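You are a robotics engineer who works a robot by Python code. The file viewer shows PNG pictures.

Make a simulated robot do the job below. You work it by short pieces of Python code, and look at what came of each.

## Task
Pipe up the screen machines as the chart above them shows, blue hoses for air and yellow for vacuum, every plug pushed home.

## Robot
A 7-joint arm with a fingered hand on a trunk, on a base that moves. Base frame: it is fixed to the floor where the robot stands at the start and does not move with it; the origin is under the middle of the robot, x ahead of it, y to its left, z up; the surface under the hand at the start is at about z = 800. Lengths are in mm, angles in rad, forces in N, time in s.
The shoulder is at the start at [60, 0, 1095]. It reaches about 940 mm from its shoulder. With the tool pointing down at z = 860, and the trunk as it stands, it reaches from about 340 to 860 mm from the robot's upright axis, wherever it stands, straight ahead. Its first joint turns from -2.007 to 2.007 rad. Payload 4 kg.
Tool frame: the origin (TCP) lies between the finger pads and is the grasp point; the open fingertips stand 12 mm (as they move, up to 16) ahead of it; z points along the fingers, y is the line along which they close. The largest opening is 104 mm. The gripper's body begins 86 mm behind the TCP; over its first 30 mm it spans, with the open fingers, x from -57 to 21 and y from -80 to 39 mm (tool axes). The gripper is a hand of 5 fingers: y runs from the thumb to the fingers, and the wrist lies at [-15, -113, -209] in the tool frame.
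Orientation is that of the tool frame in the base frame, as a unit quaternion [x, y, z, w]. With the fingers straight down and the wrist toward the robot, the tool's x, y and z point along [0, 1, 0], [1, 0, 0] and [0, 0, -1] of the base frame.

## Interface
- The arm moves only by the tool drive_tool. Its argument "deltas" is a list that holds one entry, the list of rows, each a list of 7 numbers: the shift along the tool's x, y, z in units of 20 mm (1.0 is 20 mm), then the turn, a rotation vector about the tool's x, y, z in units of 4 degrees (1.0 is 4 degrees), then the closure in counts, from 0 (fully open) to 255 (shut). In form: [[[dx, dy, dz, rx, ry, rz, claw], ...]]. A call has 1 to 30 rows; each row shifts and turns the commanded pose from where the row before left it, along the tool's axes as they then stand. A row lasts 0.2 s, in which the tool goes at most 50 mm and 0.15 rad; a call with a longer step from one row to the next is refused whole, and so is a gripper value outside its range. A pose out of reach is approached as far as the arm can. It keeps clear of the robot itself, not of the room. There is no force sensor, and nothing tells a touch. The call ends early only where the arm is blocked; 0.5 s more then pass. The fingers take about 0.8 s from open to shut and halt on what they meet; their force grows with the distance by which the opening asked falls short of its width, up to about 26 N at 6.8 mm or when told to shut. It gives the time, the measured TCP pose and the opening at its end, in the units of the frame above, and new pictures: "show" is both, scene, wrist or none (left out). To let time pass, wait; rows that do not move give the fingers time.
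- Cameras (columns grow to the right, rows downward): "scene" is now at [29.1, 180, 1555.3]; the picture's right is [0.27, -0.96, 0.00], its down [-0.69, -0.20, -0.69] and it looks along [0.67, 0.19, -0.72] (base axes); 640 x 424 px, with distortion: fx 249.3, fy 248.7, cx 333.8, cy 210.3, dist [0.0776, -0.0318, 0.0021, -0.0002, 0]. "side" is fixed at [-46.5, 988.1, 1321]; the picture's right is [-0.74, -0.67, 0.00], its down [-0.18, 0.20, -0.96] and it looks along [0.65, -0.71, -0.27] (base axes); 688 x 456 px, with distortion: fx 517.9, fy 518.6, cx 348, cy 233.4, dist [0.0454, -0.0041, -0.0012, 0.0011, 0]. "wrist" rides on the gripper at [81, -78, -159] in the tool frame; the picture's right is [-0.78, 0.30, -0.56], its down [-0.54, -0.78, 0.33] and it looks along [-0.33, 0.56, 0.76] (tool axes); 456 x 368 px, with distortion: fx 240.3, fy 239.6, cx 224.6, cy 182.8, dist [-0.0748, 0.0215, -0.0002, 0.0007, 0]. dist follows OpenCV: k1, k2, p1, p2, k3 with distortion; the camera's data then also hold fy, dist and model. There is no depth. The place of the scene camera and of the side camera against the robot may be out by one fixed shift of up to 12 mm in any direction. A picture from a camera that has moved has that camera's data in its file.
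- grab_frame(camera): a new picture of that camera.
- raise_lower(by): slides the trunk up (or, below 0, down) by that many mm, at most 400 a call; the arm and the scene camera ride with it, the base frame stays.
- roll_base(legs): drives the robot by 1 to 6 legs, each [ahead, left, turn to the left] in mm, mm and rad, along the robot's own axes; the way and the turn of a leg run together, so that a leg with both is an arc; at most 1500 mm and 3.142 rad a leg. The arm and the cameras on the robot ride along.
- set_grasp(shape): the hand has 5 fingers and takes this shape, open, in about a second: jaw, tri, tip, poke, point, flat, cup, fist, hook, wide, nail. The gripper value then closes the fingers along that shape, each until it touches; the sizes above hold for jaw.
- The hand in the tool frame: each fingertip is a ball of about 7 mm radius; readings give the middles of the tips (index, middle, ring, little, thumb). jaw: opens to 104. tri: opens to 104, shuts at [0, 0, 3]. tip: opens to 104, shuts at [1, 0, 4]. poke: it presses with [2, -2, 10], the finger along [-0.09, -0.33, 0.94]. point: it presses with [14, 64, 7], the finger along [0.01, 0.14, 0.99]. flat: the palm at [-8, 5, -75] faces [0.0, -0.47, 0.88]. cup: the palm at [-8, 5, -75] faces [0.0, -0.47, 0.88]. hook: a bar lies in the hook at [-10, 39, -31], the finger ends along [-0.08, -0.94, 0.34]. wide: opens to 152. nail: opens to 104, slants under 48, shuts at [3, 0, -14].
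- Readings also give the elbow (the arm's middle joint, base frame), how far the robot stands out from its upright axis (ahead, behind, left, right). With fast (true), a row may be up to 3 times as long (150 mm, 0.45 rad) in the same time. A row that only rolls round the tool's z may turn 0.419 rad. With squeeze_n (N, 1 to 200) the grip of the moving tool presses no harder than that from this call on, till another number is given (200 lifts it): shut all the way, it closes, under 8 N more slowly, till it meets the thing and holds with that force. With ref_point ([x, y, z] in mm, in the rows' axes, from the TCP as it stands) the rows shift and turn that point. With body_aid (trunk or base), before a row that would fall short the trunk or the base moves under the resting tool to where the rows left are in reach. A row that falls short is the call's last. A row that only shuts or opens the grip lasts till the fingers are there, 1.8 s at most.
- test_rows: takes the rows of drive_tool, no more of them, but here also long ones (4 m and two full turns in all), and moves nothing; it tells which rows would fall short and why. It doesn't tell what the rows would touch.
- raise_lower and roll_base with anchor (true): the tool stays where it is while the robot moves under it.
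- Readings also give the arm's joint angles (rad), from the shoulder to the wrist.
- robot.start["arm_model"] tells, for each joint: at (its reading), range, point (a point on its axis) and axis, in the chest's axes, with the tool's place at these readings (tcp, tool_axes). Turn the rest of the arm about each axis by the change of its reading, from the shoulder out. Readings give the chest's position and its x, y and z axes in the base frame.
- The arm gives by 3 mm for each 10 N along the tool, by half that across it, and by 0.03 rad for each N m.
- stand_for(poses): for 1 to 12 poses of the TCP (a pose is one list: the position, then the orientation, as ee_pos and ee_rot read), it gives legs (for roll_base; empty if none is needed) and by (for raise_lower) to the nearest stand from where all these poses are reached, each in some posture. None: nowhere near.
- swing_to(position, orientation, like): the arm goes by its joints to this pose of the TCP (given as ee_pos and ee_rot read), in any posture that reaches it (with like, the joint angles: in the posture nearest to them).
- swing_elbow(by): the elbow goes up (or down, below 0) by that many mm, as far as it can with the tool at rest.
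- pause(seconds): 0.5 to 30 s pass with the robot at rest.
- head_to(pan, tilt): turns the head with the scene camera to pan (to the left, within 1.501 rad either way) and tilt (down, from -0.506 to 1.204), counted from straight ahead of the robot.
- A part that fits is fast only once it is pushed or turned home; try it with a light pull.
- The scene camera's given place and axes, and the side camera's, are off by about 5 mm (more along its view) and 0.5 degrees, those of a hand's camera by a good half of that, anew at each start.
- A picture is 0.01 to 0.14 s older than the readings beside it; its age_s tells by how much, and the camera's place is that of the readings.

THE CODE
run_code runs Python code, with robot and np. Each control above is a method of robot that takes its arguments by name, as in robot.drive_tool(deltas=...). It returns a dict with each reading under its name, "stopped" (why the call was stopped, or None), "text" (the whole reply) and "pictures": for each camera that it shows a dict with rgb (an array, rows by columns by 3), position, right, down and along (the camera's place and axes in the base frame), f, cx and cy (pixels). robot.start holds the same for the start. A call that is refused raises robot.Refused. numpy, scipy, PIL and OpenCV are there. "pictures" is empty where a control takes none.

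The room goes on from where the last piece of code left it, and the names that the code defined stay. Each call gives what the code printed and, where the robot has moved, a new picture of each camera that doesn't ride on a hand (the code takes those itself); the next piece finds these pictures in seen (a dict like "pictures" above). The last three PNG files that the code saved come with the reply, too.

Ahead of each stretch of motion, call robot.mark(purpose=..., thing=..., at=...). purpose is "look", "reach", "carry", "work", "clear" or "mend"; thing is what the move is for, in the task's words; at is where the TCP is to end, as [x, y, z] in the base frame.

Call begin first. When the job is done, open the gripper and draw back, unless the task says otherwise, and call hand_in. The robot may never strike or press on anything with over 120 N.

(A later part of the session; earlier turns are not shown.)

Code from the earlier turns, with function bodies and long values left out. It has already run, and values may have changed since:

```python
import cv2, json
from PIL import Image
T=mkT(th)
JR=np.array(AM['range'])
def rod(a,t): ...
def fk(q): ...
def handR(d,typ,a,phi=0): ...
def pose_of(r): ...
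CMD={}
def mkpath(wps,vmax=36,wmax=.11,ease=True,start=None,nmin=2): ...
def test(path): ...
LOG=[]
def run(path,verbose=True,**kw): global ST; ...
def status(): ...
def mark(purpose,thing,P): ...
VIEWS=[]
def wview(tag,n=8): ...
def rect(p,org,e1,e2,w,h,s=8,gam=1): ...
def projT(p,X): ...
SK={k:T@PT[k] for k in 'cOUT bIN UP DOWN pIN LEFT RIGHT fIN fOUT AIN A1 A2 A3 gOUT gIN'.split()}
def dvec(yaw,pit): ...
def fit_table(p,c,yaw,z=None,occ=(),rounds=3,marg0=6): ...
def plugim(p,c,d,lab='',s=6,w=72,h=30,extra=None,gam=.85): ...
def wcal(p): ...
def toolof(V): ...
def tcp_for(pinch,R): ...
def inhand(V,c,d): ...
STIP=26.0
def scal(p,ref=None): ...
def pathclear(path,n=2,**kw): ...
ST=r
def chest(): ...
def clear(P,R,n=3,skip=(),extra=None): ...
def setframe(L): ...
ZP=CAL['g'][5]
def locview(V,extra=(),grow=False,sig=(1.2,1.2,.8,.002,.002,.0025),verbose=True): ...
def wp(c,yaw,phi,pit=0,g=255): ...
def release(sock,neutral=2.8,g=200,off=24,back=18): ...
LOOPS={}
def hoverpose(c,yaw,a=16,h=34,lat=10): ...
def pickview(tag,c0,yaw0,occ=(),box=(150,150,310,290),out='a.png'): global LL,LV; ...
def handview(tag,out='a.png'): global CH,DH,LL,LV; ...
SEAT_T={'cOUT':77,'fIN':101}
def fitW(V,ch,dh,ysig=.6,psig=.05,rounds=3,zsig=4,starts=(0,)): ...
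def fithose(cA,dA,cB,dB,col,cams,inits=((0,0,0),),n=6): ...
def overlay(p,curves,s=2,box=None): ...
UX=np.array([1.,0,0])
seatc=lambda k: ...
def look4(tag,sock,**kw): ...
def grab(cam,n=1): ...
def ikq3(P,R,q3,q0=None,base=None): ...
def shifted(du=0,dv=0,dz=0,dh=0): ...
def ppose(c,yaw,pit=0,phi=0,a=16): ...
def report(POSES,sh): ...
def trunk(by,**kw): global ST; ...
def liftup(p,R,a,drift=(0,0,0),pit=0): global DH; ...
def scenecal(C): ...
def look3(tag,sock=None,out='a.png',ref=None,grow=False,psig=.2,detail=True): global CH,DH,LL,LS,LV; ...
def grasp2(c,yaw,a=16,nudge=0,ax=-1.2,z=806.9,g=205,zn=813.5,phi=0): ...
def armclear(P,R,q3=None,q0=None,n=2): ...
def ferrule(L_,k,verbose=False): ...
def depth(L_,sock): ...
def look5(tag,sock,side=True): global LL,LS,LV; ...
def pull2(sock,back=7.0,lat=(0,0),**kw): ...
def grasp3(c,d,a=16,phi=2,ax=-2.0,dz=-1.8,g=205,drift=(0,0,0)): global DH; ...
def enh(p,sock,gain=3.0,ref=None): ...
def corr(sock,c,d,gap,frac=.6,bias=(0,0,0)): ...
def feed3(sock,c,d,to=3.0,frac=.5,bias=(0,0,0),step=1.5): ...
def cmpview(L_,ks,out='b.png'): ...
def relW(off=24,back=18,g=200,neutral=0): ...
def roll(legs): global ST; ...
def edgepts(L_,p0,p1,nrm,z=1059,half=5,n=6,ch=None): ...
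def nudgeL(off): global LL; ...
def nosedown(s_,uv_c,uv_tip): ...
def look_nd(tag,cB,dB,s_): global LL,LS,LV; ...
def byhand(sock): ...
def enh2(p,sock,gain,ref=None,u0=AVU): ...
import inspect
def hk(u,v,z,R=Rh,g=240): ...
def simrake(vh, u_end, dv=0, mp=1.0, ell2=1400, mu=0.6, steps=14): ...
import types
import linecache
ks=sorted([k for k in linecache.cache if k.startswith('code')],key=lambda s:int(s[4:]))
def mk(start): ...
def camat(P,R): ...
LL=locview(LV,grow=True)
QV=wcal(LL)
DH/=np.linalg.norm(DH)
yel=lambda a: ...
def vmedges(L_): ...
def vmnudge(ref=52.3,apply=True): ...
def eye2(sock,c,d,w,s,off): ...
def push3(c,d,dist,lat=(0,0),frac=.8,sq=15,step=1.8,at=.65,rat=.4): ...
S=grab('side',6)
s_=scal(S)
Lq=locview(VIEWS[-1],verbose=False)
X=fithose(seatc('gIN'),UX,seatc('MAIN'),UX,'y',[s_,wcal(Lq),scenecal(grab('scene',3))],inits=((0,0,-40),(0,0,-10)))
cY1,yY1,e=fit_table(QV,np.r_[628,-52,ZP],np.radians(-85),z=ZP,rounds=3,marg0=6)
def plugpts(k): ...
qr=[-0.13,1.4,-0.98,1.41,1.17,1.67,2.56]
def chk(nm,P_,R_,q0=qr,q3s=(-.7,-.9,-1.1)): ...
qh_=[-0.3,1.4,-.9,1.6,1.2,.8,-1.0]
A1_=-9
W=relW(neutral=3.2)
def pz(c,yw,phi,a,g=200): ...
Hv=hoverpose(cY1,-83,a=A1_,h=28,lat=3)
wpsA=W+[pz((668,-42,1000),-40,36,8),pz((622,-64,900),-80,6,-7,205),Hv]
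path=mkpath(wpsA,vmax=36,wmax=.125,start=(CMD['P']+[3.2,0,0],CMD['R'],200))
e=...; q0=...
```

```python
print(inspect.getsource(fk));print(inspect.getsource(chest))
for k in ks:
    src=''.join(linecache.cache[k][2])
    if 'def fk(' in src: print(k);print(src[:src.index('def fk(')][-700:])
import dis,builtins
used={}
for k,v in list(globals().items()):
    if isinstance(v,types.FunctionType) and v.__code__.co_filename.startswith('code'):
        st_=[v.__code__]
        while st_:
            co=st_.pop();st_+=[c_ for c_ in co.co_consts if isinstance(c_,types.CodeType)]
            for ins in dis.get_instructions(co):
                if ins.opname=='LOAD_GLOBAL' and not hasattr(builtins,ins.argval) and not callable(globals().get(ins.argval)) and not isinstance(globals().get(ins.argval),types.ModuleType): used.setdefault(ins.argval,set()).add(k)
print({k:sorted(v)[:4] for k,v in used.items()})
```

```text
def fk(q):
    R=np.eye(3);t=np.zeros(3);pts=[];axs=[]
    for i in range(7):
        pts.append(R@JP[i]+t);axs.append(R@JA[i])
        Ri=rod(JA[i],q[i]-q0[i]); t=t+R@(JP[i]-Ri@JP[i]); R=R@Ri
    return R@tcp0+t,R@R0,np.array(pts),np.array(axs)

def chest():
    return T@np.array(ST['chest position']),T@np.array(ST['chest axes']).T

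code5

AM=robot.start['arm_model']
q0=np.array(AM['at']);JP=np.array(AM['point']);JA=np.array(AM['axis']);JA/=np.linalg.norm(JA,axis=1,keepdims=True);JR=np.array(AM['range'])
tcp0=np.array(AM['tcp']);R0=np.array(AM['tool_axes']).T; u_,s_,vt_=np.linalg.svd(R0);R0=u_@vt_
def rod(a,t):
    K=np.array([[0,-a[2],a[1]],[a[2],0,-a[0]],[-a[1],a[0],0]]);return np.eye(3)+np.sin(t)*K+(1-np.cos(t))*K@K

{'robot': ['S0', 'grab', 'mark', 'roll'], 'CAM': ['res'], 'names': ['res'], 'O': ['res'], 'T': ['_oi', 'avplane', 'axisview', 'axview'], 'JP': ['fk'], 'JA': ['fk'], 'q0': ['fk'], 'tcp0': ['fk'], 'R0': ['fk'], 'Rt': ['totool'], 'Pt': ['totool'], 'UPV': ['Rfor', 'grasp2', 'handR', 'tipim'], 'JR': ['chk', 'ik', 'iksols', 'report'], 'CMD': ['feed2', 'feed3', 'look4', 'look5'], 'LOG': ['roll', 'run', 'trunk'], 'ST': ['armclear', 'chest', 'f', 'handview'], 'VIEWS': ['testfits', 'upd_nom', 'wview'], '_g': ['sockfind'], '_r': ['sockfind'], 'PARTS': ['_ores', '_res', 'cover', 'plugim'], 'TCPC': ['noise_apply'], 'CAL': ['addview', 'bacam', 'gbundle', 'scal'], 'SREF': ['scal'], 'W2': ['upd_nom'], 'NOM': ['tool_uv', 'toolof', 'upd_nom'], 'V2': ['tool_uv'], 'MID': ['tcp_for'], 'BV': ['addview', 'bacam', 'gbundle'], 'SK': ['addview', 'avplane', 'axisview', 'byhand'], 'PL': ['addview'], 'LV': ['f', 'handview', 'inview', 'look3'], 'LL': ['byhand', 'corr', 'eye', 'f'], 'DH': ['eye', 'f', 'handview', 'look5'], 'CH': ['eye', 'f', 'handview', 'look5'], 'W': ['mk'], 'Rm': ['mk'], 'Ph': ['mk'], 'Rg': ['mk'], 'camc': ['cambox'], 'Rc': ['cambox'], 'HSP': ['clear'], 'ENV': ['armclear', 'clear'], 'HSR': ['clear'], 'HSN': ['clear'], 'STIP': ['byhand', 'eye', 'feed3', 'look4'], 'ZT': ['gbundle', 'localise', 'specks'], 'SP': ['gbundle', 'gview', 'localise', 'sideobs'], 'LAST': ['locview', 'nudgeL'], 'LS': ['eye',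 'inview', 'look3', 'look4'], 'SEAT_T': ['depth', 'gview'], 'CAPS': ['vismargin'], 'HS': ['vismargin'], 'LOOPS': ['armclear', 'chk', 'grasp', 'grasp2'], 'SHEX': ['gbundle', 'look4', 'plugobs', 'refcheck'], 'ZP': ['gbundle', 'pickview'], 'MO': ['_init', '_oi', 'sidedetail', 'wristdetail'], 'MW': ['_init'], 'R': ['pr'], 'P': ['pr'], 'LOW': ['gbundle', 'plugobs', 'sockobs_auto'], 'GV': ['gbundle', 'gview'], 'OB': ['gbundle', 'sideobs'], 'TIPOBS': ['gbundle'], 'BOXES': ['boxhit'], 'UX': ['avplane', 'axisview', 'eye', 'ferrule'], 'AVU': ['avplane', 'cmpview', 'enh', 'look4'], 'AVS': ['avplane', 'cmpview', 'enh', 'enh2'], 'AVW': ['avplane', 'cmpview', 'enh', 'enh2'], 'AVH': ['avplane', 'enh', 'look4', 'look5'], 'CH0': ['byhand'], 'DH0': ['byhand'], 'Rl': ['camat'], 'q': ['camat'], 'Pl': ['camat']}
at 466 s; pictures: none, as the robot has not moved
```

```python
def _mkfk():
    AM_=robot.start['arm_model'];q0_=np.array(AM_['at']);JP_=np.array(AM_['point']);JA_=np.array(AM_['axis']);JA_/=np.linalg.norm(JA_,axis=1,keepdims=True)
    t0_=np.array(AM_['tcp']);a,b,c_=np.linalg.svd(np.array(AM_['tool_axes']).T);R0_=a@c_
    def fk(q):
        R=np.eye(3);t=np.zeros(3);pts=[];axs=[]
        for i in range(7):
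            pts.append(R@JP_[i]+t);axs.append(R@JA_[i])
            Ri=rod(JA_[i],q[i]-q0_[i]); t=t+R@(JP_[i]-Ri@JP_[i]); R=R@Ri
        return R@t0_+t,R@R0_,np.array(pts),np.array(axs)
    return fk
fk=_mkfk()
Pc,Rc_=chest();pp,rr,pts,_=fk(ST['joint angles']);print(np.round(Pc+Rc_@pp,1),np.round(pose_of(ST)[0],1),np.round(Pc+Rc_@pts[3]))
for a in(0,-5,-10): chk(('Y1R',a),*ppose(np.r_[cY1[:2],807],-83,a=a))
for c_,yw_ in(((590,-115),-90),((584,-120),-90),((547,-118),-90)): chk((c_,yw_),*ppose(np.r_[c_,807],yw_))
for c_,yw_ in(((575,295),115),((560,290),120),((553,215),100),((555,120),115),((505,365),90)): chk((c_,yw_),*ppose(np.r_[c_,807],yw_),q0=qh_)
for a,ph in((16,62),(13,62),(10,75)): chk('LEFT',*ppose(seatc('LEFT'),0,0,ph,a),q0=ST['joint angles'])
def scan(path,q3=None,every=2):
    qq=ST['joint angles'];q3=qq[2] if q3 is None else q3
    for i,(p_,r_,g_) in enumerate(path):
        qq,e,el=ikq3(p_,r_,q3,qq)
        if i%every==0 or i==len(path)-1: print(i,np.round(p_),armclear(p_,r_,q3,qq,1),clear(p_,r_,1,extra=LOOPS),np.round(qq,2),round(e,1))
scan(path,-.9)
```

```text
[ 779.4   35.6 1009.6] [ 779.6   38.1 1009. ] [ 477.  138. 1310.]
('Y1R', 0) [(8.9, 'wrist', 'g-M'), (9.7, 'wrist', 'pl_MAIN')] [(-0.7, (-8.3, 'g-M'), 0.49), (-0.9, (-13.1, 'g-M'), 0.5), (-1.1, (-18.9, 'g-M'), 0.42)]
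('Y1R', -5) [(19.3, 'wrist', 'VM'), (23.3, 'wrist', 'pl_MAIN')] [(-0.7, (5.2, 'g-M'), 0.5), (-0.9, (-0.7, 'g-M'), 0.44), (-1.1, (-7.9, 'g-M'), 0.36)]
('Y1R', -10) [(17.2, 'wrist', 'VM'), (22.7, 'cam', 'plate')] [(-0.7, (13.2, 'VM'), 0.44), (-0.9, (10.3, 'g-M'), 0.38), (-1.1, (2.0, 'g-M'), 0.31)]
((590, -115), -90) [(40.5, 'wrist', 'g-M'), (51.1, 'wrist', 'pl_MAIN')] [(-0.7, (15.9, 'g-M'), 0.25), (-0.9, (8.2, 'g-M'), 0.38), (-1.1, (-0.4, 'g-M'), 0.49)]
((584, -120), -90) [(46.7, 'wrist', 'g-M'), (55.7, 'wrist', 'plate')] [(-0.7, (21.9, 'g-M'), 0.26), (-0.9, (13.7, 'g-M'), 0.39), (-1.1, (4.6, 'g-M'), 0.51)]
((547, -118), -90) [(55.6, 'wrist', 'g-M'), (78.4, 'wrist', 'plate')] [(-0.7, (35.1, 'g-M'), 0.29), (-0.9, (27.2, 'g-M'), 0.44), (-1.1, (18.1, 'g-M'), 0.57)]
((575, 295), 115) [(20.9, 'iMCP', 'U-A1b'), (26.4, 'palm', 'D-A3')] [(-0.7, (101.5, 'g-p'), 0.51), (-0.9, (101.5, 'g-p'), 0.45), (-1.1, (101.5, 'g-p'), 0.34)]
((560, 290), 120) [(35.0, 'iMCP', 'U-A1b'), (37.2, 'palmE2', 'g-p')] [(-0.7, (105.5, 'g-p'), 0.56), (-0.9, (105.5, 'g-p'), 0.49), (-1.1, (105.5, 'g-p'), 0.36)]
((553, 215), 100) [(31.8, 'iMCP', 'g-p'), (38.5, 'palm', 'g-p')] [(-0.7, (137.4, 'g-M'), 0.35), (-0.9, (137.4, 'g-M'), 0.31), (-1.1, (137.4, 'g-M'), 0.2)]
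((555, 120), 115) [(54.7, 'iMCP', 'g-p'), (59.2, 'iPIP', 'g-p')] [(-0.7, (121.3, 'g-M'), 0.59), (-0.9, (117.7, 'g-M'), 0.59), (-1.1, (116.1, 'g-M'), 0.35)]
((505, 365), 90) [(83.0, 'iMCP', 'b-A2'), (87.9, 'iPIP', 'b-A2')] [(-0.7, (153.0, 'table'), -0.09), (-0.9, (153.0, 'table'), 0.09), (-1.1, (153.0, 'table'), 0.19)]
LEFT [(6.6, 'iDIP', 'low'), (7.3, 'thIP', 'low')] [(-0.7, (61.4, 'g-M'), 0.91), (-0.9, (56.8, 'g-M'), 0.76), (-1.1, (49.9, 'g-M'), 0.6)]
LEFT [(6.3, 'iDIP', 'low'), (7.0, 'thIP', 'low')] [(-0.7, (60.2, 'g-M'), 0.87), (-0.9, (55.8, 'g-M'), 0.73), (-1.1, (48.6, 'g-M'), 0.58)]
LEFT [(5.7, 'iPIP', 'low'), (6.0, 'iDIP', 'low')] [(-0.7, (74.7, 'g-M'), 0.62), (-0.9, (63.6, 'g-M'), 0.49), (-1.1, (50.7, 'g-M'), 0.35)]
0 [ 777.   26. 1014.] [(124.7, 'VM')] [(-1.1, 'iTip', 'pl_MAIN')] [-0.03  1.06 -0.9   1.12  1.21  1.49  0.92] 0.0
2 [ 746.    6. 1030.] [(160.6, 'panel')] [(29.1, 'iTip', 'pl_MAIN')] [-0.06  0.94 -0.9   1.26  1.1   1.42  0.95] 0.0
4 [ 714.  -13. 1019.] [(190.1, 'VM')] [(46.4, 'thTip', 'g-M')] [-0.14  0.83 -0.9   1.44  0.93  1.22  1.12] 0.0
6 [ 687.  -28. 1001.] [(198.4, 'VM')] [(51.0, 'thIP', 'g-M')] [-0.22  0.78 -0.9   1.57  0.77  1.05  1.36] 0.0
8 [666. -39. 981.] [(184.3, 'g-M')] [(57.1, 'thIP', 'g-M')] [-0.27  0.79 -0.9   1.61  0.61  1.01  1.64] 0.0
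10 [646. -49. 957.] [(157.1, 'VM')] [(73.8, 'thIP', 'g-M')] [-0.24  0.89 -0.9   1.53  0.54  1.16  1.85] 0.0
12 [629. -57. 927.] [(114.1, 'VM')] [(87.7, 'flange', 'g-M')] [-0.2   1.02 -0.9   1.42  0.52  1.33  2.02] 0.0
14 [622. -60. 888.] [(57.4, 'VM')] [(61.4, 'wrist', 'VM')] [-0.14  1.2  -0.9   1.25  0.56  1.52  2.19] 0.0
16 [628. -51. 833.] [(16.0, 'VM')] [(20.0, 'wrist', 'VM')] [-0.1   1.38 -0.9   1.08  0.64  1.62  2.28] 0.0
17 [630. -48. 821.] [(10.6, 'VM')] [(14.6, 'wrist', 'VM')] [-0.09  1.41 -0.9   1.04  0.66  1.64  2.29] 0.0
at 466 s; pictures: none, as the robot has not moved
```

```python
mark('clear','let go of the plug in vacuum manifold MAIN',CMD['P']+[-20,-25,15])
release('MAIN',neutral=3.2)
Hq=pz((620,-57,858),-83,3,A1_,205)
mark('reach','yellow hose plug for screen separator LEFT',ppose(np.r_[cY1[:2],807],-83,a=A1_)[0])
path=mkpath(W+[pz((668,-42,1000),-40,36,8),pz((620,-64,915),-78,8,-6,205),Hq],vmax=36,wmax=.125)
run(path)
print(clear(*pose_of(ST),3,extra=LOOPS),armclear(*pose_of(ST)))
C=grab('scene',3);S=grab('side',3);Cc=scenecal(C)
Pw,Rw=pose_of(ST);wr_=Pw+Rw@np.array([-15,-113,-209.])
ims=[]
for p_ in(Cc,scal(S)):
    uv=projT(p_,wr_)[0];dist=np.linalg.norm(T@p_['position']-wr_);im=overlay(p_,[LOOPS['g-M'][0]],4)
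    cv2.circle(im,(int(uv[0]*4+2),int(uv[1]*4+2)),int(41/dist*p_['f']*4),(0,255,0),1);x0,y0=int(uv[0]*4)-280,int(uv[1]*4)-200;ims.append(im[y0:y0+450,x0:x0+500])
Image.fromarray(np.hstack(ims)).save('b.png')
c,yw=pickview('y1r',cY1,-83)
```

```text
t 471.2 P [620.6 -51.5 844.8] err [1.2 1.  0.9] roterr [-0.14 -0.04  0.32] gap 21.7 idx [2.9, 18.0, -14.9] th [2.7, -17.5, -14.7] q [-0.19  1.45 -1.14  1.16  0.86  1.68  2.13] elb [ 514.  196. 1175.]
[(35.2, 'wrist', 'VM'), (49.2, 'iTip', 'table'), (51.9, 'thTip', 'table')] [(31.2, 'VM'), (41.2, 'g-M')]
loc y1r specks 30 matched 27 shift [-0.36  0.26 -1.14] [-0.    0.12 -0.09] rms px 0.22
   offset [ 0.91 -0.72 -1.  ]
plug [628.3 -53.7 806.4] yaw -84.2 rms 4.2
at 471 s; pictures: scene, side, b.png, a.png
```

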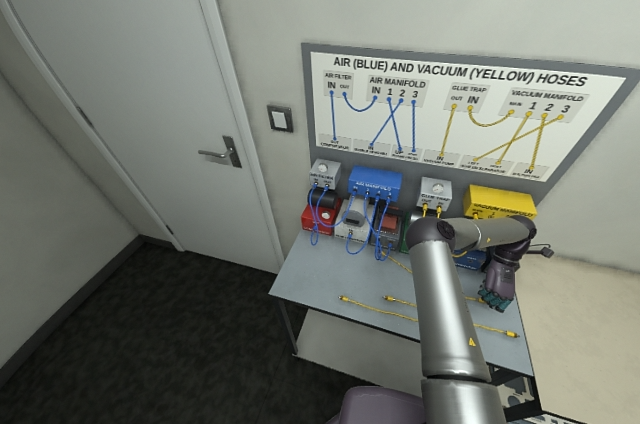

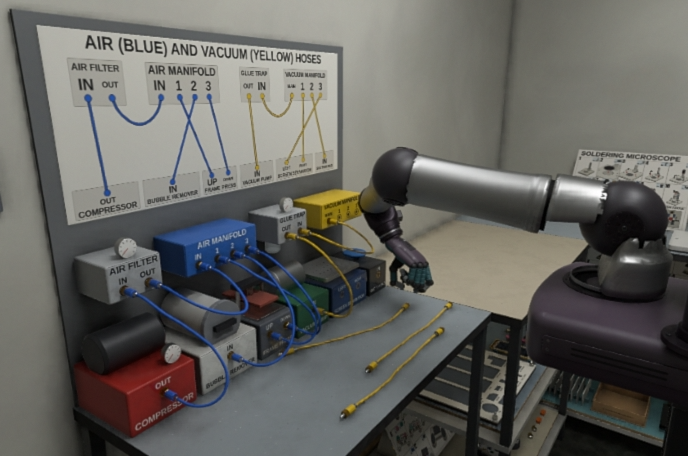

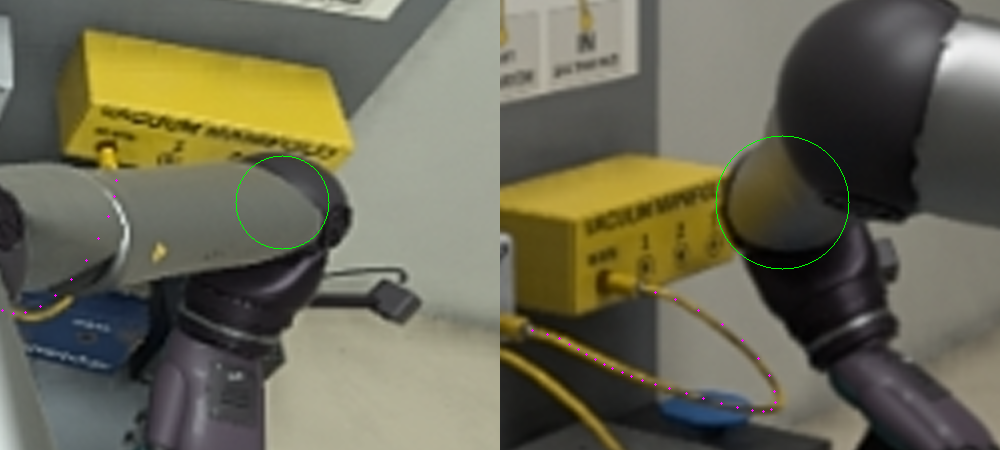

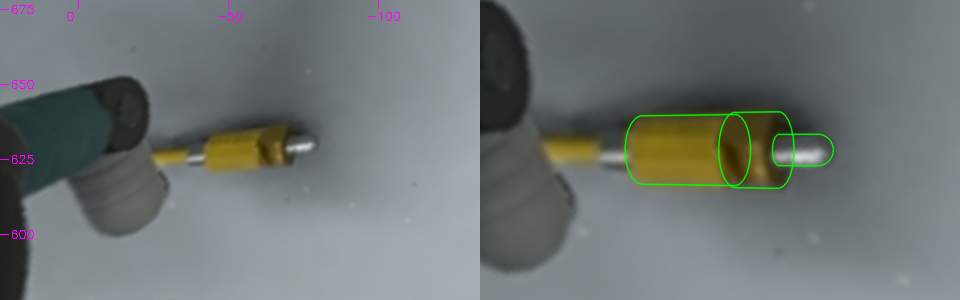

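```python
Pw,Rw=pose_of(ST)
for q3 in(-1.14,-.9,-.75,-.6): qq,e,el=ikq3(Pw,Rw,q3);print(q3,np.round(el),np.round(qq,2))
by=float(ikq3(Pw,Rw,-.72)[2][2]-ikq3(Pw,Rw,ST['joint angles'][2])[2][2]);print(by)
r=robot.swing_elbow(by=round(by));ST=r;status();print(r['stopped'])
LOG.append((r['time'],(CMD['P'],CMD['R'],CMD['g']),{k:v for k,v in r.items() if k not in('pictures','text')}))
c,yw=pickview('y1r2',c,yw)
P_,R_=ppose(np.r_[c[:2],807],yw,0,2,A1_);print(clear(P_,R_,3,extra=LOOPS,skip=('table',)),armclear(P_,R_,n=4))
```

```text
-1.14 [ 514.  198. 1177.] [-0.2   1.45 -1.14  1.17  0.85  1.68  2.13]
-0.9 [ 510.  170. 1220.] [-0.12  1.32 -0.9   1.17  0.63  1.58  2.24]
-0.75 [ 506.  149. 1242.] [-0.06  1.26 -0.75  1.17  0.5   1.53  2.31]
-0.6 [ 501.  126. 1259.] [ 0.01  1.2  -0.6   1.17  0.37  1.49  2.39]
69.5072569915717
t 472.4 P [620.9 -51.6 844.7] err [1.5 0.8 0.8] roterr [ 0.02 -0.05  0.41] gap 21.7 idx [2.9, 18.0, -14.9] th [2.7, -17.5, -14.7] q [-0.06  1.27 -0.76  1.16  0.52  1.53  2.3 ] elb [ 504.  151. 1237.]
None
loc y1r2 specks 27 matched 25 shift [-0.15  0.25 -0.77] [ 0.03  0.12 -0.09] rms px 0.17
   offset [ 0.97 -0.82 -1.07]
plug [628.3 -53.9 806.4] yaw -84.3 rms 4.1
[(24.5, 'wrist', 'VM'), (30.5, 'cam', 'plate'), (36.5, 'flange', 'plate')] [(19.5, 'g-M'), (20.5, 'VM'), (31.0, 'pl_MAIN'), (56.0, 'plate')]
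at 472 s; pictures: scene, side, a.png
```

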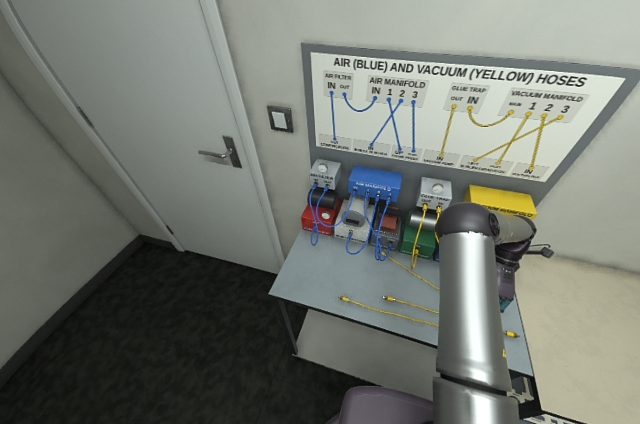

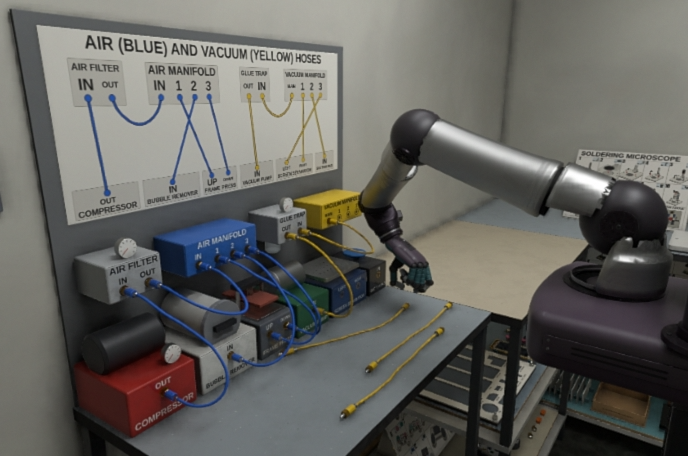

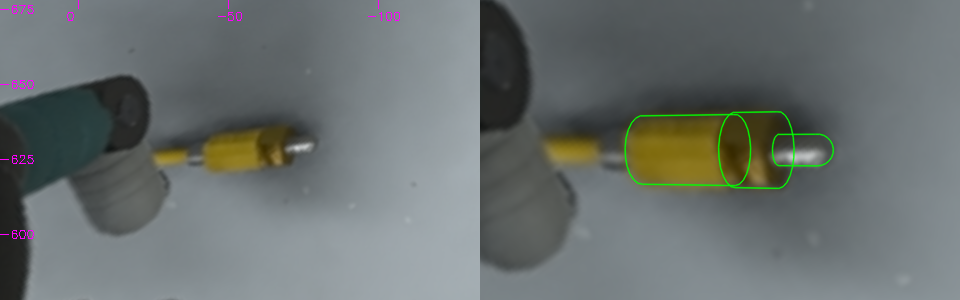

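```python
cS=np.array([595,-119,806.6]);yS=-100
chk('set',*ppose(cS,yS,0,0,19),q0=ST['joint angles'],q3s=(-.75,-.9))
p,R=grasp2(c,yw,a=A1_,nudge=0,ax=-1.6,z=806.9,phi=1.5,zn=816)
if ST['finger_gap']>4:
    mark('carry','draw the yellow plug out from under the MAIN loop',ppose(cS,yS,0,0,A1_)[0])
    dS=dvec(np.radians(yS),0)
    def pq(c_,yw_,a,g=255): R_=handR(dvec(np.radians(yw_),0),'A',a,0);return (tcp_for(c_,R_),R_,g)
    path=mkpath([pq(np.r_[c[:2],813]+[-2,-3,0],yw-1,A1_),pq(np.array([606,-95,815.5]),-95,-7),pq(cS-dS*1.6+[1,3,3],yS,-6),pq(cS-dS*1.6+[0,0,.3],yS,-6)],vmax=13,wmax=.08)
    print(len(path),pathclear(path,2,skip=('table',),extra=LOOPS),test(path)[:30]);run(path)
    c,yw=pickview('y1r_set',cS,yS)
```

```text
set [(38.4, 'neck', 'plate'), (40.9, 'wrist', 'VM')] [(-0.75, (18.2, 'g-M'), 0.12), (-0.9, (11.4, 'g-M'), 0.2)]
[(23.0, 'wrist', 'VM', 4), (23.0, 'wrist', 'VM', 5)]
t 476.5 P [627.8 -48.3 793.6] err [ 0.6 -0.5  0.8] roterr [ 0.05 -0.13  0.42] gap 8.9 idx [3.5, 9.4, -13.5] th [1.7, -11.9, -15.7] q [-0.02  1.39 -0.73  1.05  0.55  1.53  2.37] elb [ 514.  137. 1198.]
9 [(21.2, 'wrist', 'VM', 1), (21.6, 'wrist', 'VM', 0)] every row is in reach
fingerti
t 478.7 P [ 594.6 -113.9  794.3] err [-0.6 -0.4  1.7] roterr [ 0.13 -0.21  0.12] gap 7.2 idx [3.5, 9.4, -13.5] th [3.0, -13.0, -15.5] q [ 0.13  1.41 -0.76  1.03  0.6   1.58  2.49] elb [ 512.   87. 1191.]
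loc y1r_set specks 12 matched 11 shift [ 0.14 -0.24  0.13] [ 0.03  0.07 -0.14] rms px 0.2
   offset [ 0.52  1.06 -0.19]
plug [ 595.7 -118.4  806.4] yaw -102.2 rms 3.6
at 479 s; pictures: scene, side, a.png
```

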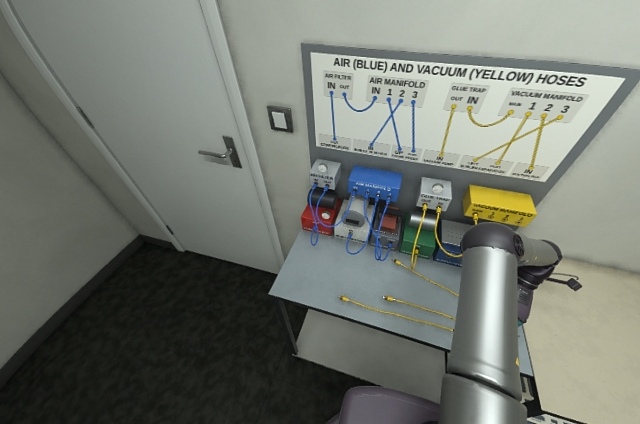

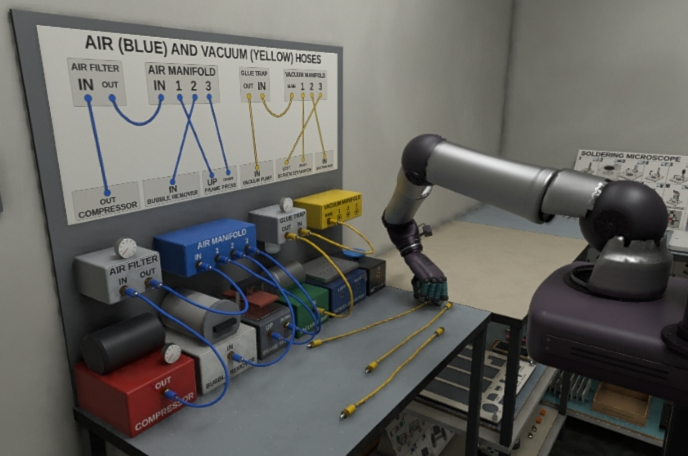

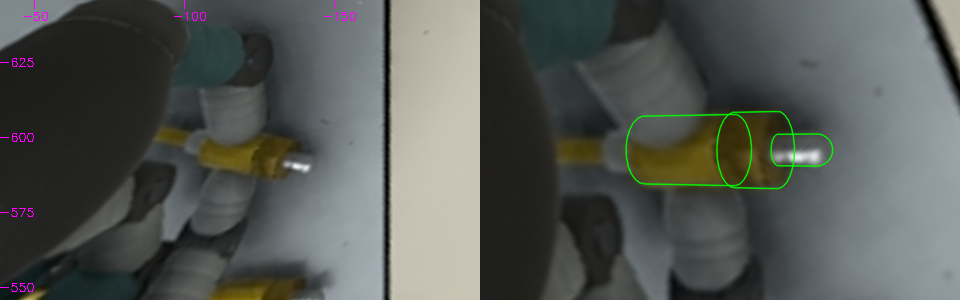

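```python
setframe(LL);cS=c.copy();yS=-101;dS=dvec(np.radians(yS),0)
P0_=(CMD['P'].copy(),CMD['R'],212)
path=mkpath([pq(cS-dS*1.6+[0,0,3],yS,6,212),pq(cS-dS*1.6+[0,0,2.2],yS,18.5,212)],vmax=10,wmax=.11,start=P0_)
t=test(path);print(len(path),pathclear(path,2,skip=('table',),extra=LOOPS),t[:200],armclear(path[-1][0],path[-1][1]))
if t.startswith('every'):
    mark('reach','yellow hose plug for screen separator LEFT: take it at the tilt the port needs',path[-1][0])
    run([P0_]+path)
    c,yw=pickview('y1r_tilt',cS,yS)
```

```text
6 [(38.8, 'wrist', 'VM', 5), (39.6, 'wrist', 'VM', 4)] every row is in reach
fingertips at the last pose, as now bent (base frame): [[596.0, -41.0, 808.0], [610.0, -19.0, 842.0], [615.0, 0.0, 845.0], [616.0, 13.0, 846.0], [619.0, -42.0, 809.0]] [(19.8, 'g-M'), (34.8, 'VM')]
t 481.4 P [ 595.6 -120.2  794.3] err [ 0.8 -1.1  0.2] roterr [-0.05  0.09  0.18] gap 18.3 idx [2.8, 16.8, -14.7] th [3.0, -17.2, -15.0] q [-0.08  1.48 -0.89  1.09  0.52  1.47  2.8 ] elb [ 520.  160. 1169.]
loc y1r_tilt specks 9 matched 9 shift [-0.18 -0.05 -0.29] [-0.03  0.03 -0.13] rms px 0.14
   offset [-0.68  0.37 -0.34]
plug [ 595.4 -118.3  806.4] yaw -102.8 rms 5.3
at 481 s; pictures: scene, side, a.png
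```

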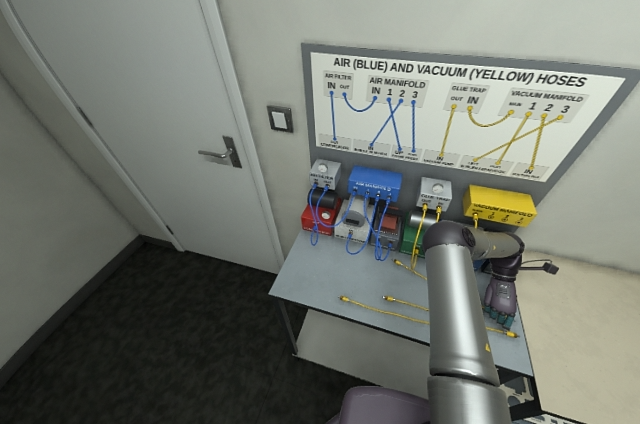

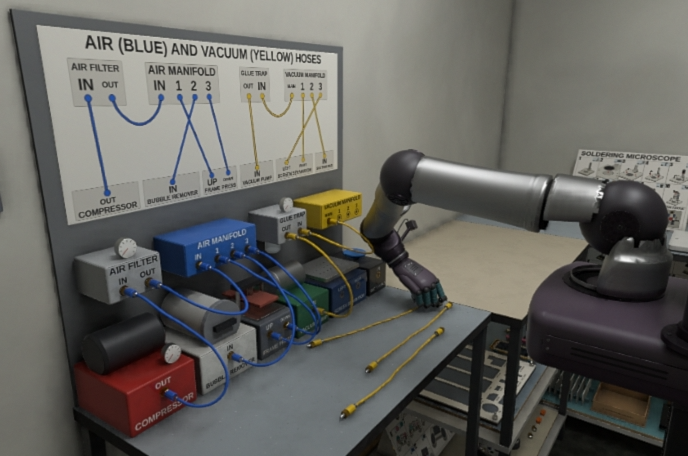

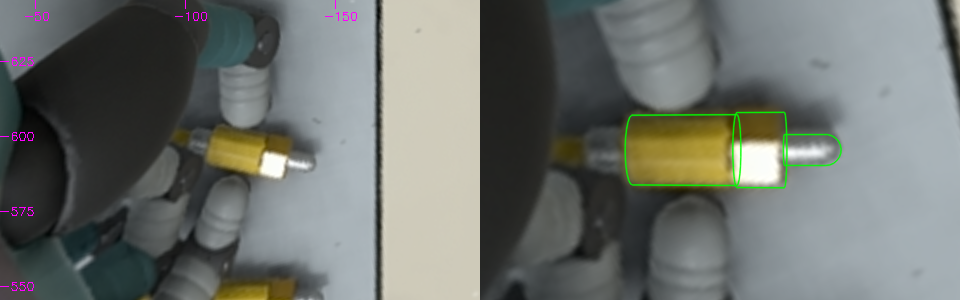

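```python
setframe(LL);d0=dvec(np.radians(yw+.5),0);R=handR(d0,'A',18.5);p=tcp_for(np.r_[c[:2],806.6]+d0*-1.8,R);print(np.round(p-CMD['P'],1))
run([(p,R,212),(p,R,255)],squeeze_n=5)
mark('carry','yellow hose plug to screen separator LEFT',SK['LEFT']-[30,-12,8])
liftup(p,R,18.5,drift=(-4,0,0));c,d=handview('holdY1R')
```

```text
[-0.5  1.6 -1.7]
t 482.6 P [ 594.5 -119.2  792.9] err [ 0.  -0.5  0.9] roterr [-0.01  0.37  0.18] gap 8.8 idx [3.8, 10.5, -13.6] th [3.6, -12.4, -15.8] q [-0.08  1.48 -0.89  1.08  0.52  1.48  2.82] elb [ 520.  159. 1167.]
t 483.9 P [ 591.  -116.9  820.2] err [ 0.5  1.9 -0.8] roterr [-0.03  0.23  0.29] gap 7.1 idx [3.8, 9.0, -13.6] th [2.8, -12.0, -14.8] q [-0.1   1.42 -0.91  1.14  0.5   1.49  2.8 ] elb [ 512.  166. 1187.]
inhand [  3.7  -1.4 -12.3] [0.95  0.009 0.311] [5.2] mid [  3.3  -1.5 -14.2] apart 21.1
at 484 s; pictures: scene, side, a.png
```

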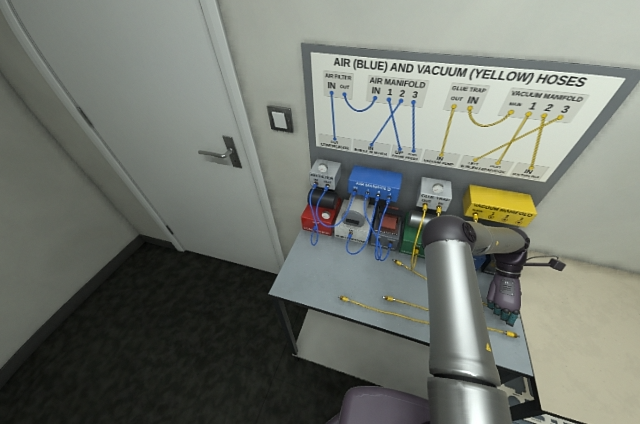

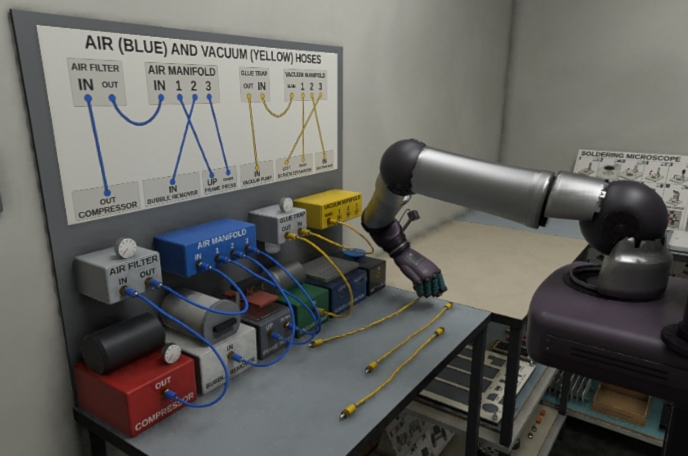

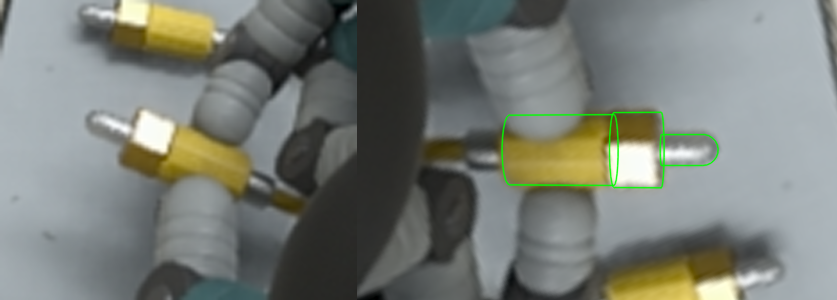

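```python
sk=SK['LEFT']
WA=[wp((586,-118,890),-98,14,3),wp((582,-108,980),-90,38,8),wp((580,-80,1075),-82,55,12),wp((584,0,1165),-76,60,14),wp((592,130,1180),-72,60,14),wp((600,226,1172),-72,60,14)]
pA=mkpath(WA,vmax=34,wmax=.12)
WB=[wp((598,212,1142),-72,60,14),wp((590,125,1085),-74,58,13),wp((586,35,985),-76,54,10),wp((596,2,895),-68,50,4),wp((640,18,864),-38,55,1),wp((668,42,855),-14,60,0)]
pB=mkpath(WB,vmax=30,wmax=.12,start=pA[-1])
print(len(pA),len(pB));print(test(pA));print(test(pA+pB))
scan(pA+pB,-1.2,every=3)
pc=camat(*pB[-1][:2]) if False else None
Pl,Rl=toolof(LL);q=wcal(LL);pc=camat(*pB[-1][:2]);print(np.round(T@pc['position']),np.round(projT(pc,np.array([SK[k] for k in('LEFT','RIGHT','sIN')]))))
```

```text
22 23
every row is in reach
fingertips at the last pose, as now bent (base frame): [[560.0, 297.0, 1163.0], [527.0, 314.0, 1185.0], [518.0, 330.0, 1183.0], [511.0, 341.0, 1182.0], [567.0, 307.0, 1182.0]]
every row is in reach
fingertips at the last pose, as now bent (base frame): [[656.0, 121.0, 847.0], [630.0, 101.0, 875.0], [611.0, 102.0, 877.0], [599.0, 102.0, 879.0], [656.0, 131.0, 866.0]]
0 [ 590. -119.  830.] [(23.0, 'g-M')] [(35.4, 'iTip', 'table')] [-0.21  1.55 -1.2   1.19  0.79  1.56  2.64] 0.0
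3 [ 588. -119.  895.] [(89.4, 'g-M')] [(91.1, 'neck', 'g-M')] [-0.38  1.29 -1.2   1.57  0.77  1.19  2.53] 0.0
6 [ 589. -111.  964.] [(165.8, 'g-M')] [(126.4, 'palmE2', 'g-M')] [-0.53  0.96 -1.2   1.88  0.74  0.78  2.42] 0.0
9 [ 590.  -85. 1057.] [(257.4, 'g-M')] [(147.3, 'lDIP', 'g-M')] [-0.69  0.45 -1.2   2.1   0.35  0.43  2.56] 0.0
12 [ 593.  -30. 1139.] [(325.6, 'g-M')] [(166.9, 'lPIP', 'g-M')] [-1.03 -0.08 -1.2   2.11 -0.67  0.64  3.41] 0.0
15 [ 598.   62. 1168.] [(351.6, 'g-M')] [(170.5, 'rPIP', 'g-M')] [-1.52 -0.38 -1.2   2.09 -1.04  1.03  3.85] 0.0
18 [ 605.  162. 1172.] [(370.2, 'D-A3')] [(177.8, 'iDIP', 'g-M')] [-1.62 -0.06 -1.2   2.01 -0.75  0.94  3.84] 0.0
21 [ 611.  227. 1165.] [(352.7, 'U-A1')] [(186.6, 'rPIP', 'D-A3')] [-1.63  0.21 -1.2   1.92 -0.46  0.89  3.75] 0.0
24 [ 606.  195. 1118.] [(318.7, 'U-A1')] [(141.0, 'iDIP', 'g-M')] [-1.55  0.26 -1.2   2.05 -0.43  0.71  3.73] 0.0
27 [ 600.  120. 1073.] [(282.5, 'g-M')] [(92.9, 'iDIP', 'g-M')] [-1.34  0.3  -1.2   2.17 -0.36  0.5   3.57] 0.0
30 [ 596.   58. 1011.] [(222.7, 'g-M')] [(59.6, 'thTip', 'g-M')] [-1.08  0.57 -1.2   2.23  0.5   0.32  2.7 ] 0.0
33 [598.  18. 934.] [(162.8, 'g-M')] [(51.7, 'thIP', 'g-M')] [-0.87  0.97 -1.2   2.21  1.55  0.55  1.7 ] 0.0
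36 [613.   7. 874.] [(127.0, 'g-M')] [(52.1, 'rPIP', 'table')] [-0.71  1.28 -1.2   2.13  1.88  0.9   1.29] 0.0
39 [644.  23. 857.] [(112.3, 'g-M')] [(33.7, 'rPIP', 'table')] [-0.59  1.38 -1.2   2.01  1.98  1.14  0.95] 0.0
42 [665.  44. 848.] [(94.4, 'g-M')] [(23.0, 'mPIP', 'table')] [-0.47  1.44 -1.2   1.86  1.97  1.35  0.69] 0.0
44 [671.  52. 847.] [(86.8, 'g-M')] [(20.9, 'mPIP', 'table')] [-0.44  1.46 -1.2   1.8   1.95  1.41  0.62] 0.0
[ 673.  -64. 1004.] [[141. 214.]
 [143. 132.]
 [150. -42.]]
at 484 s; pictures: scene, side
```

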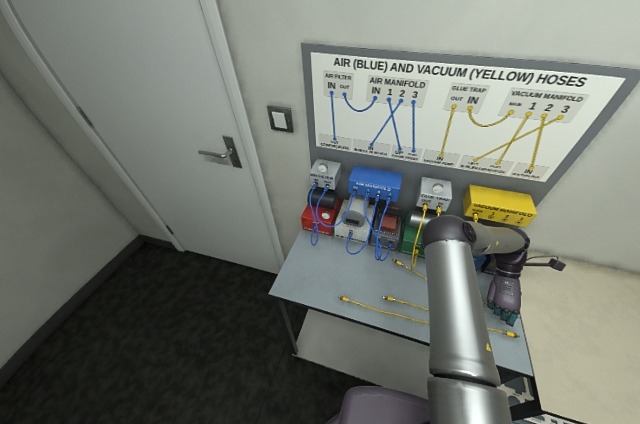

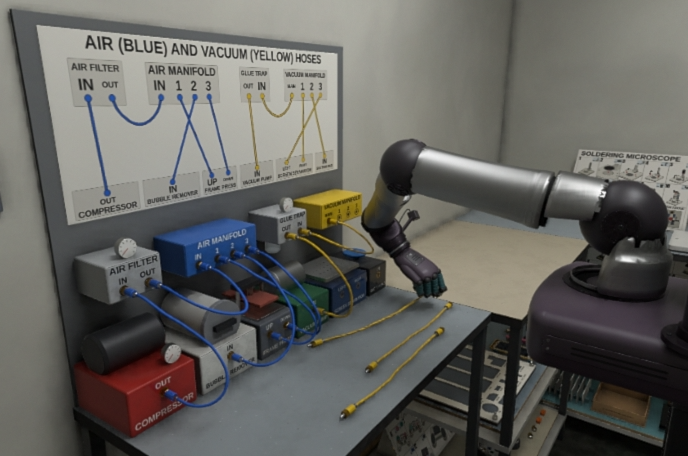

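```python
WA=[wp((586,-118,890),-97,14,3),wp((584,-108,980),-86,38,8),wp((588,-80,1075),-70,54,12),wp((604,0,1165),-56,60,14),wp((614,130,1180),-52,60,14),wp((617,232,1172),-52,60,14)]
pA=mkpath(WA,vmax=34,wmax=.12)
WB=[wp((614,218,1142),-53,60,14),wp((600,128,1085),-60,58,13),wp((590,36,985),-66,54,10),wp((598,2,895),-62,50,4),wp((640,18,864),-36,55,1),wp((668,42,855),-14,60,0)]
pB=mkpath(WB,vmax=30,wmax=.12,start=pA[-1])
t=test(pA+pB);print(len(pA),len(pB),t[:60],pathclear(pA+pB,3,extra=LOOPS))
if t.startswith('every'):
    r=run(pA,squeeze_n=13)
    if not r['stopped']:
        t=test(pB);print(t[:60]);Sh=robot.grab_frame(camera='side')['pictures']['side']
        if t.startswith('every') and np.linalg.norm(pose_of(ST)[0]-CMD['P'])<6:
            run(pB)
            LV=wview('left_view',8);LL=locview(LV,grow=True);QL=wcal(LL);ims=[]
            for k in('LEFT','RIGHT'):
                im=rect(QL,SK[k],(0,-1,0),(0,0,-1),24,24,12.5,.8).copy();cv2.drawMarker(im,(150,150),(255,0,255),0,16,1);ims.append(im)
            ft=np.array(ST['fingertips'])[[0,4]];m=ft.mean(0)
            c,d,sd_,e=fitW(LL,np.array([m[0]-.5,m[1],m[2]+2.5]),DH,rounds=4);ch_,dh_=inhand(LL,c,d);print(np.round(ch_,1),np.round(dh_,3),e)
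            Image.fromarray(np.hstack(ims+[plugim(QL,c,d,s=6,w=80,h=50,gam=.75)])).save('a.png');Image.fromarray(Sh['rgb']).save('b.png')
```

```text
23 22 every row is in reach
fingertips at the last pose, as now be [(20.9, 'mPIP', 'table', 44), (21.4, 'mPIP', 'table', 43), (23.1, 'mPIP', 'table', 42)]
t 489.1 P [ 627.1  239.1 1163.5] err [ 0.6  2.4 -1.1] roterr [-0.4   0.04  0.19] gap 5.3 idx [3.8, 9.3, -12.2] th [2.8, -12.0, -14.8] q [-1.75  0.71 -1.78  2.    0.69  0.76  2.43] elb [ 128.  349. 1400.]
every row is in reach
fingertips at the last pose, as now be
t 495.2 P [669.4  51.9 848.5] err [-1.4 -0.1  1.2] roterr [-0.12 -0.24  0.1 ] gap 5.0 idx [4.0, 8.0, -12.9] th [3.6, -12.1, -14.9] q [0.68 0.92 0.34 1.8  0.52 0.31 1.08] elb [ 393.  -44. 1346.]
loc left_view specks 19 matched 18 shift [0.05 0.02 0.3 ] [0.01 0.07 0.06] rms px 0.18
   offset [0.58 0.29 0.05]
[ 3.4 -1.9 -9.9] [0.954 0.048 0.295] [4.7]
at 495 s; pictures: scene, side, a.png, b.png
```

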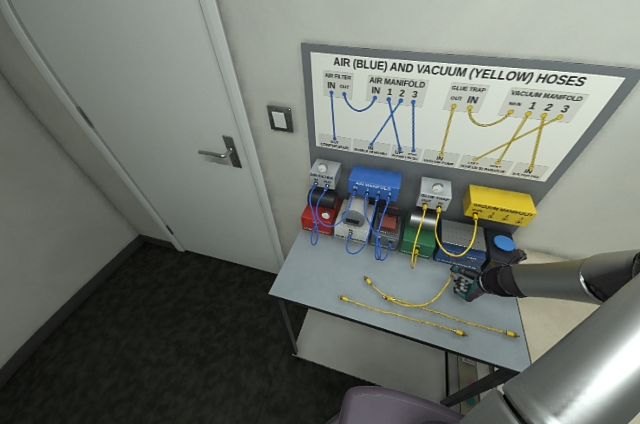

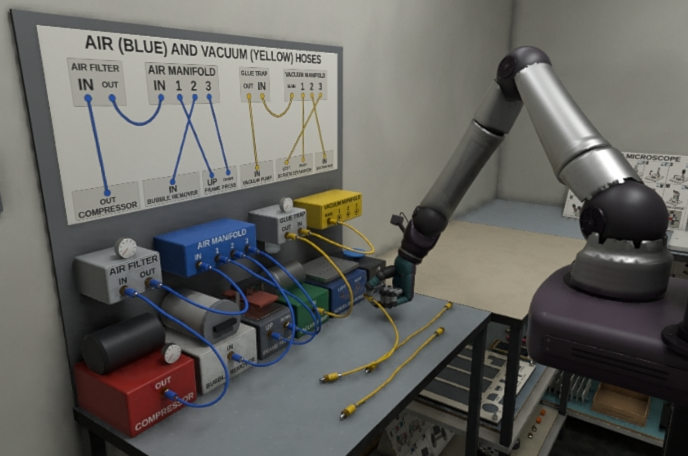

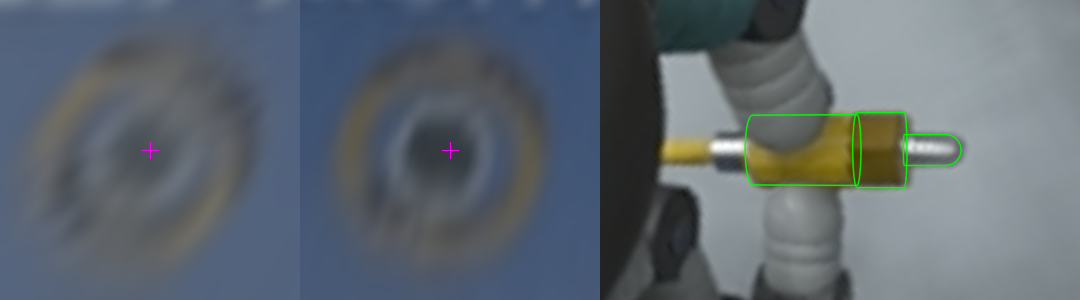

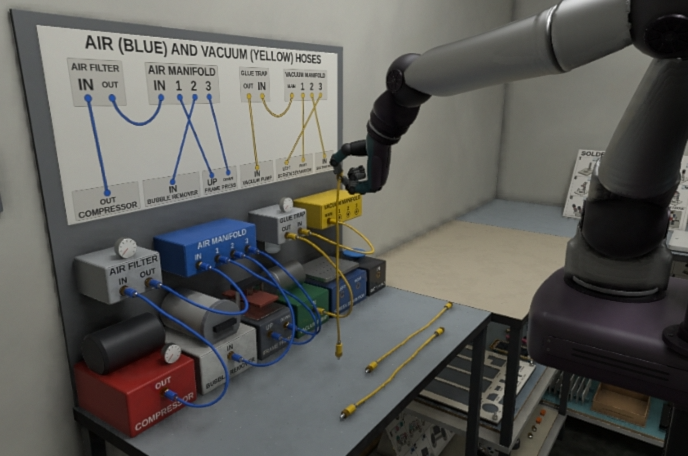

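```python
SK['LEFT']=np.array([739.6,53.1,850.07]);SK['RIGHT']=np.array([739.55,-14.8,850.07]);SK['sIN']=np.array([739.5,-110.7,850.07])
Sref=grab('side',12)
CH=ch_;DH=dh_;sk=SK['LEFT'];setframe(LL)
path=mkpath([wp((686,51,851),-2,62),wp(sk-[STIP+14,0,0],0,62)],vmax=14,wmax=.08);print(len(path),pathclear(path,3,extra=LOOPS));t=test(path);print(t[:30])
if t.startswith('every') and pathclear(path,1,extra=LOOPS)[0][0]>5:
    run(path);c,d=look4('LEFT_14','LEFT',grow=True);depth(LL,'LEFT')
    S16=grab('side',16);Image.fromarray(np.vstack([enh(S16,'LEFT',3.0),enh(S16,'LEFT',3.0,Sref)])).save('b.png')
```

```text
6 [(15.3, 'rPIP', 'table', 5), (15.6, 'rPIP', 'table', 4), (16.3, 'rPIP', 'table', 3)]
every row is in reach
fingerti
t 497.5 P [698.9  60.8 843.8] err [-0.5 -0.6  0.4] roterr [-0.18  0.24 -0.1 ] gap 5.0 idx [4.0, 8.0, -12.9] th [3.6, -12.1, -14.9] q [0.64 1.01 0.33 1.58 0.4  0.53 0.97] elb [ 412.  -47. 1317.]
loc LEFT_14 specks 15 matched 14 shift [-0.47 -0.03 -1.45] [-0.04  0.01 -0.03] rms px 0.19
   offset [-0.12 -0.77 -1.43]
wrist inhand [ 3.4 -1.9 -9.8] [0.957 0.054 0.284] tip [-13.2   0.6   0.4] yaw,pit [-1.  -0.1]
both inhand [  3.8  -2.2 -10.2] [ 0.993 -0.03   0.113] tip [-13.5  -2.6   5. ] yaw,pit [-7.5  8.9]
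sd [0.14 0.31 0.43 0.02 0.03] [5.6, 10.2] tips apart 20.2 mid [  3.8  -2.  -13.9]
real err [0.8 0.9 0.4]
ferrule u (seated about -29.7): {'DOWN': -29.95}
at 498 s; pictures: scene, side, c.png, a.png, b.png
```

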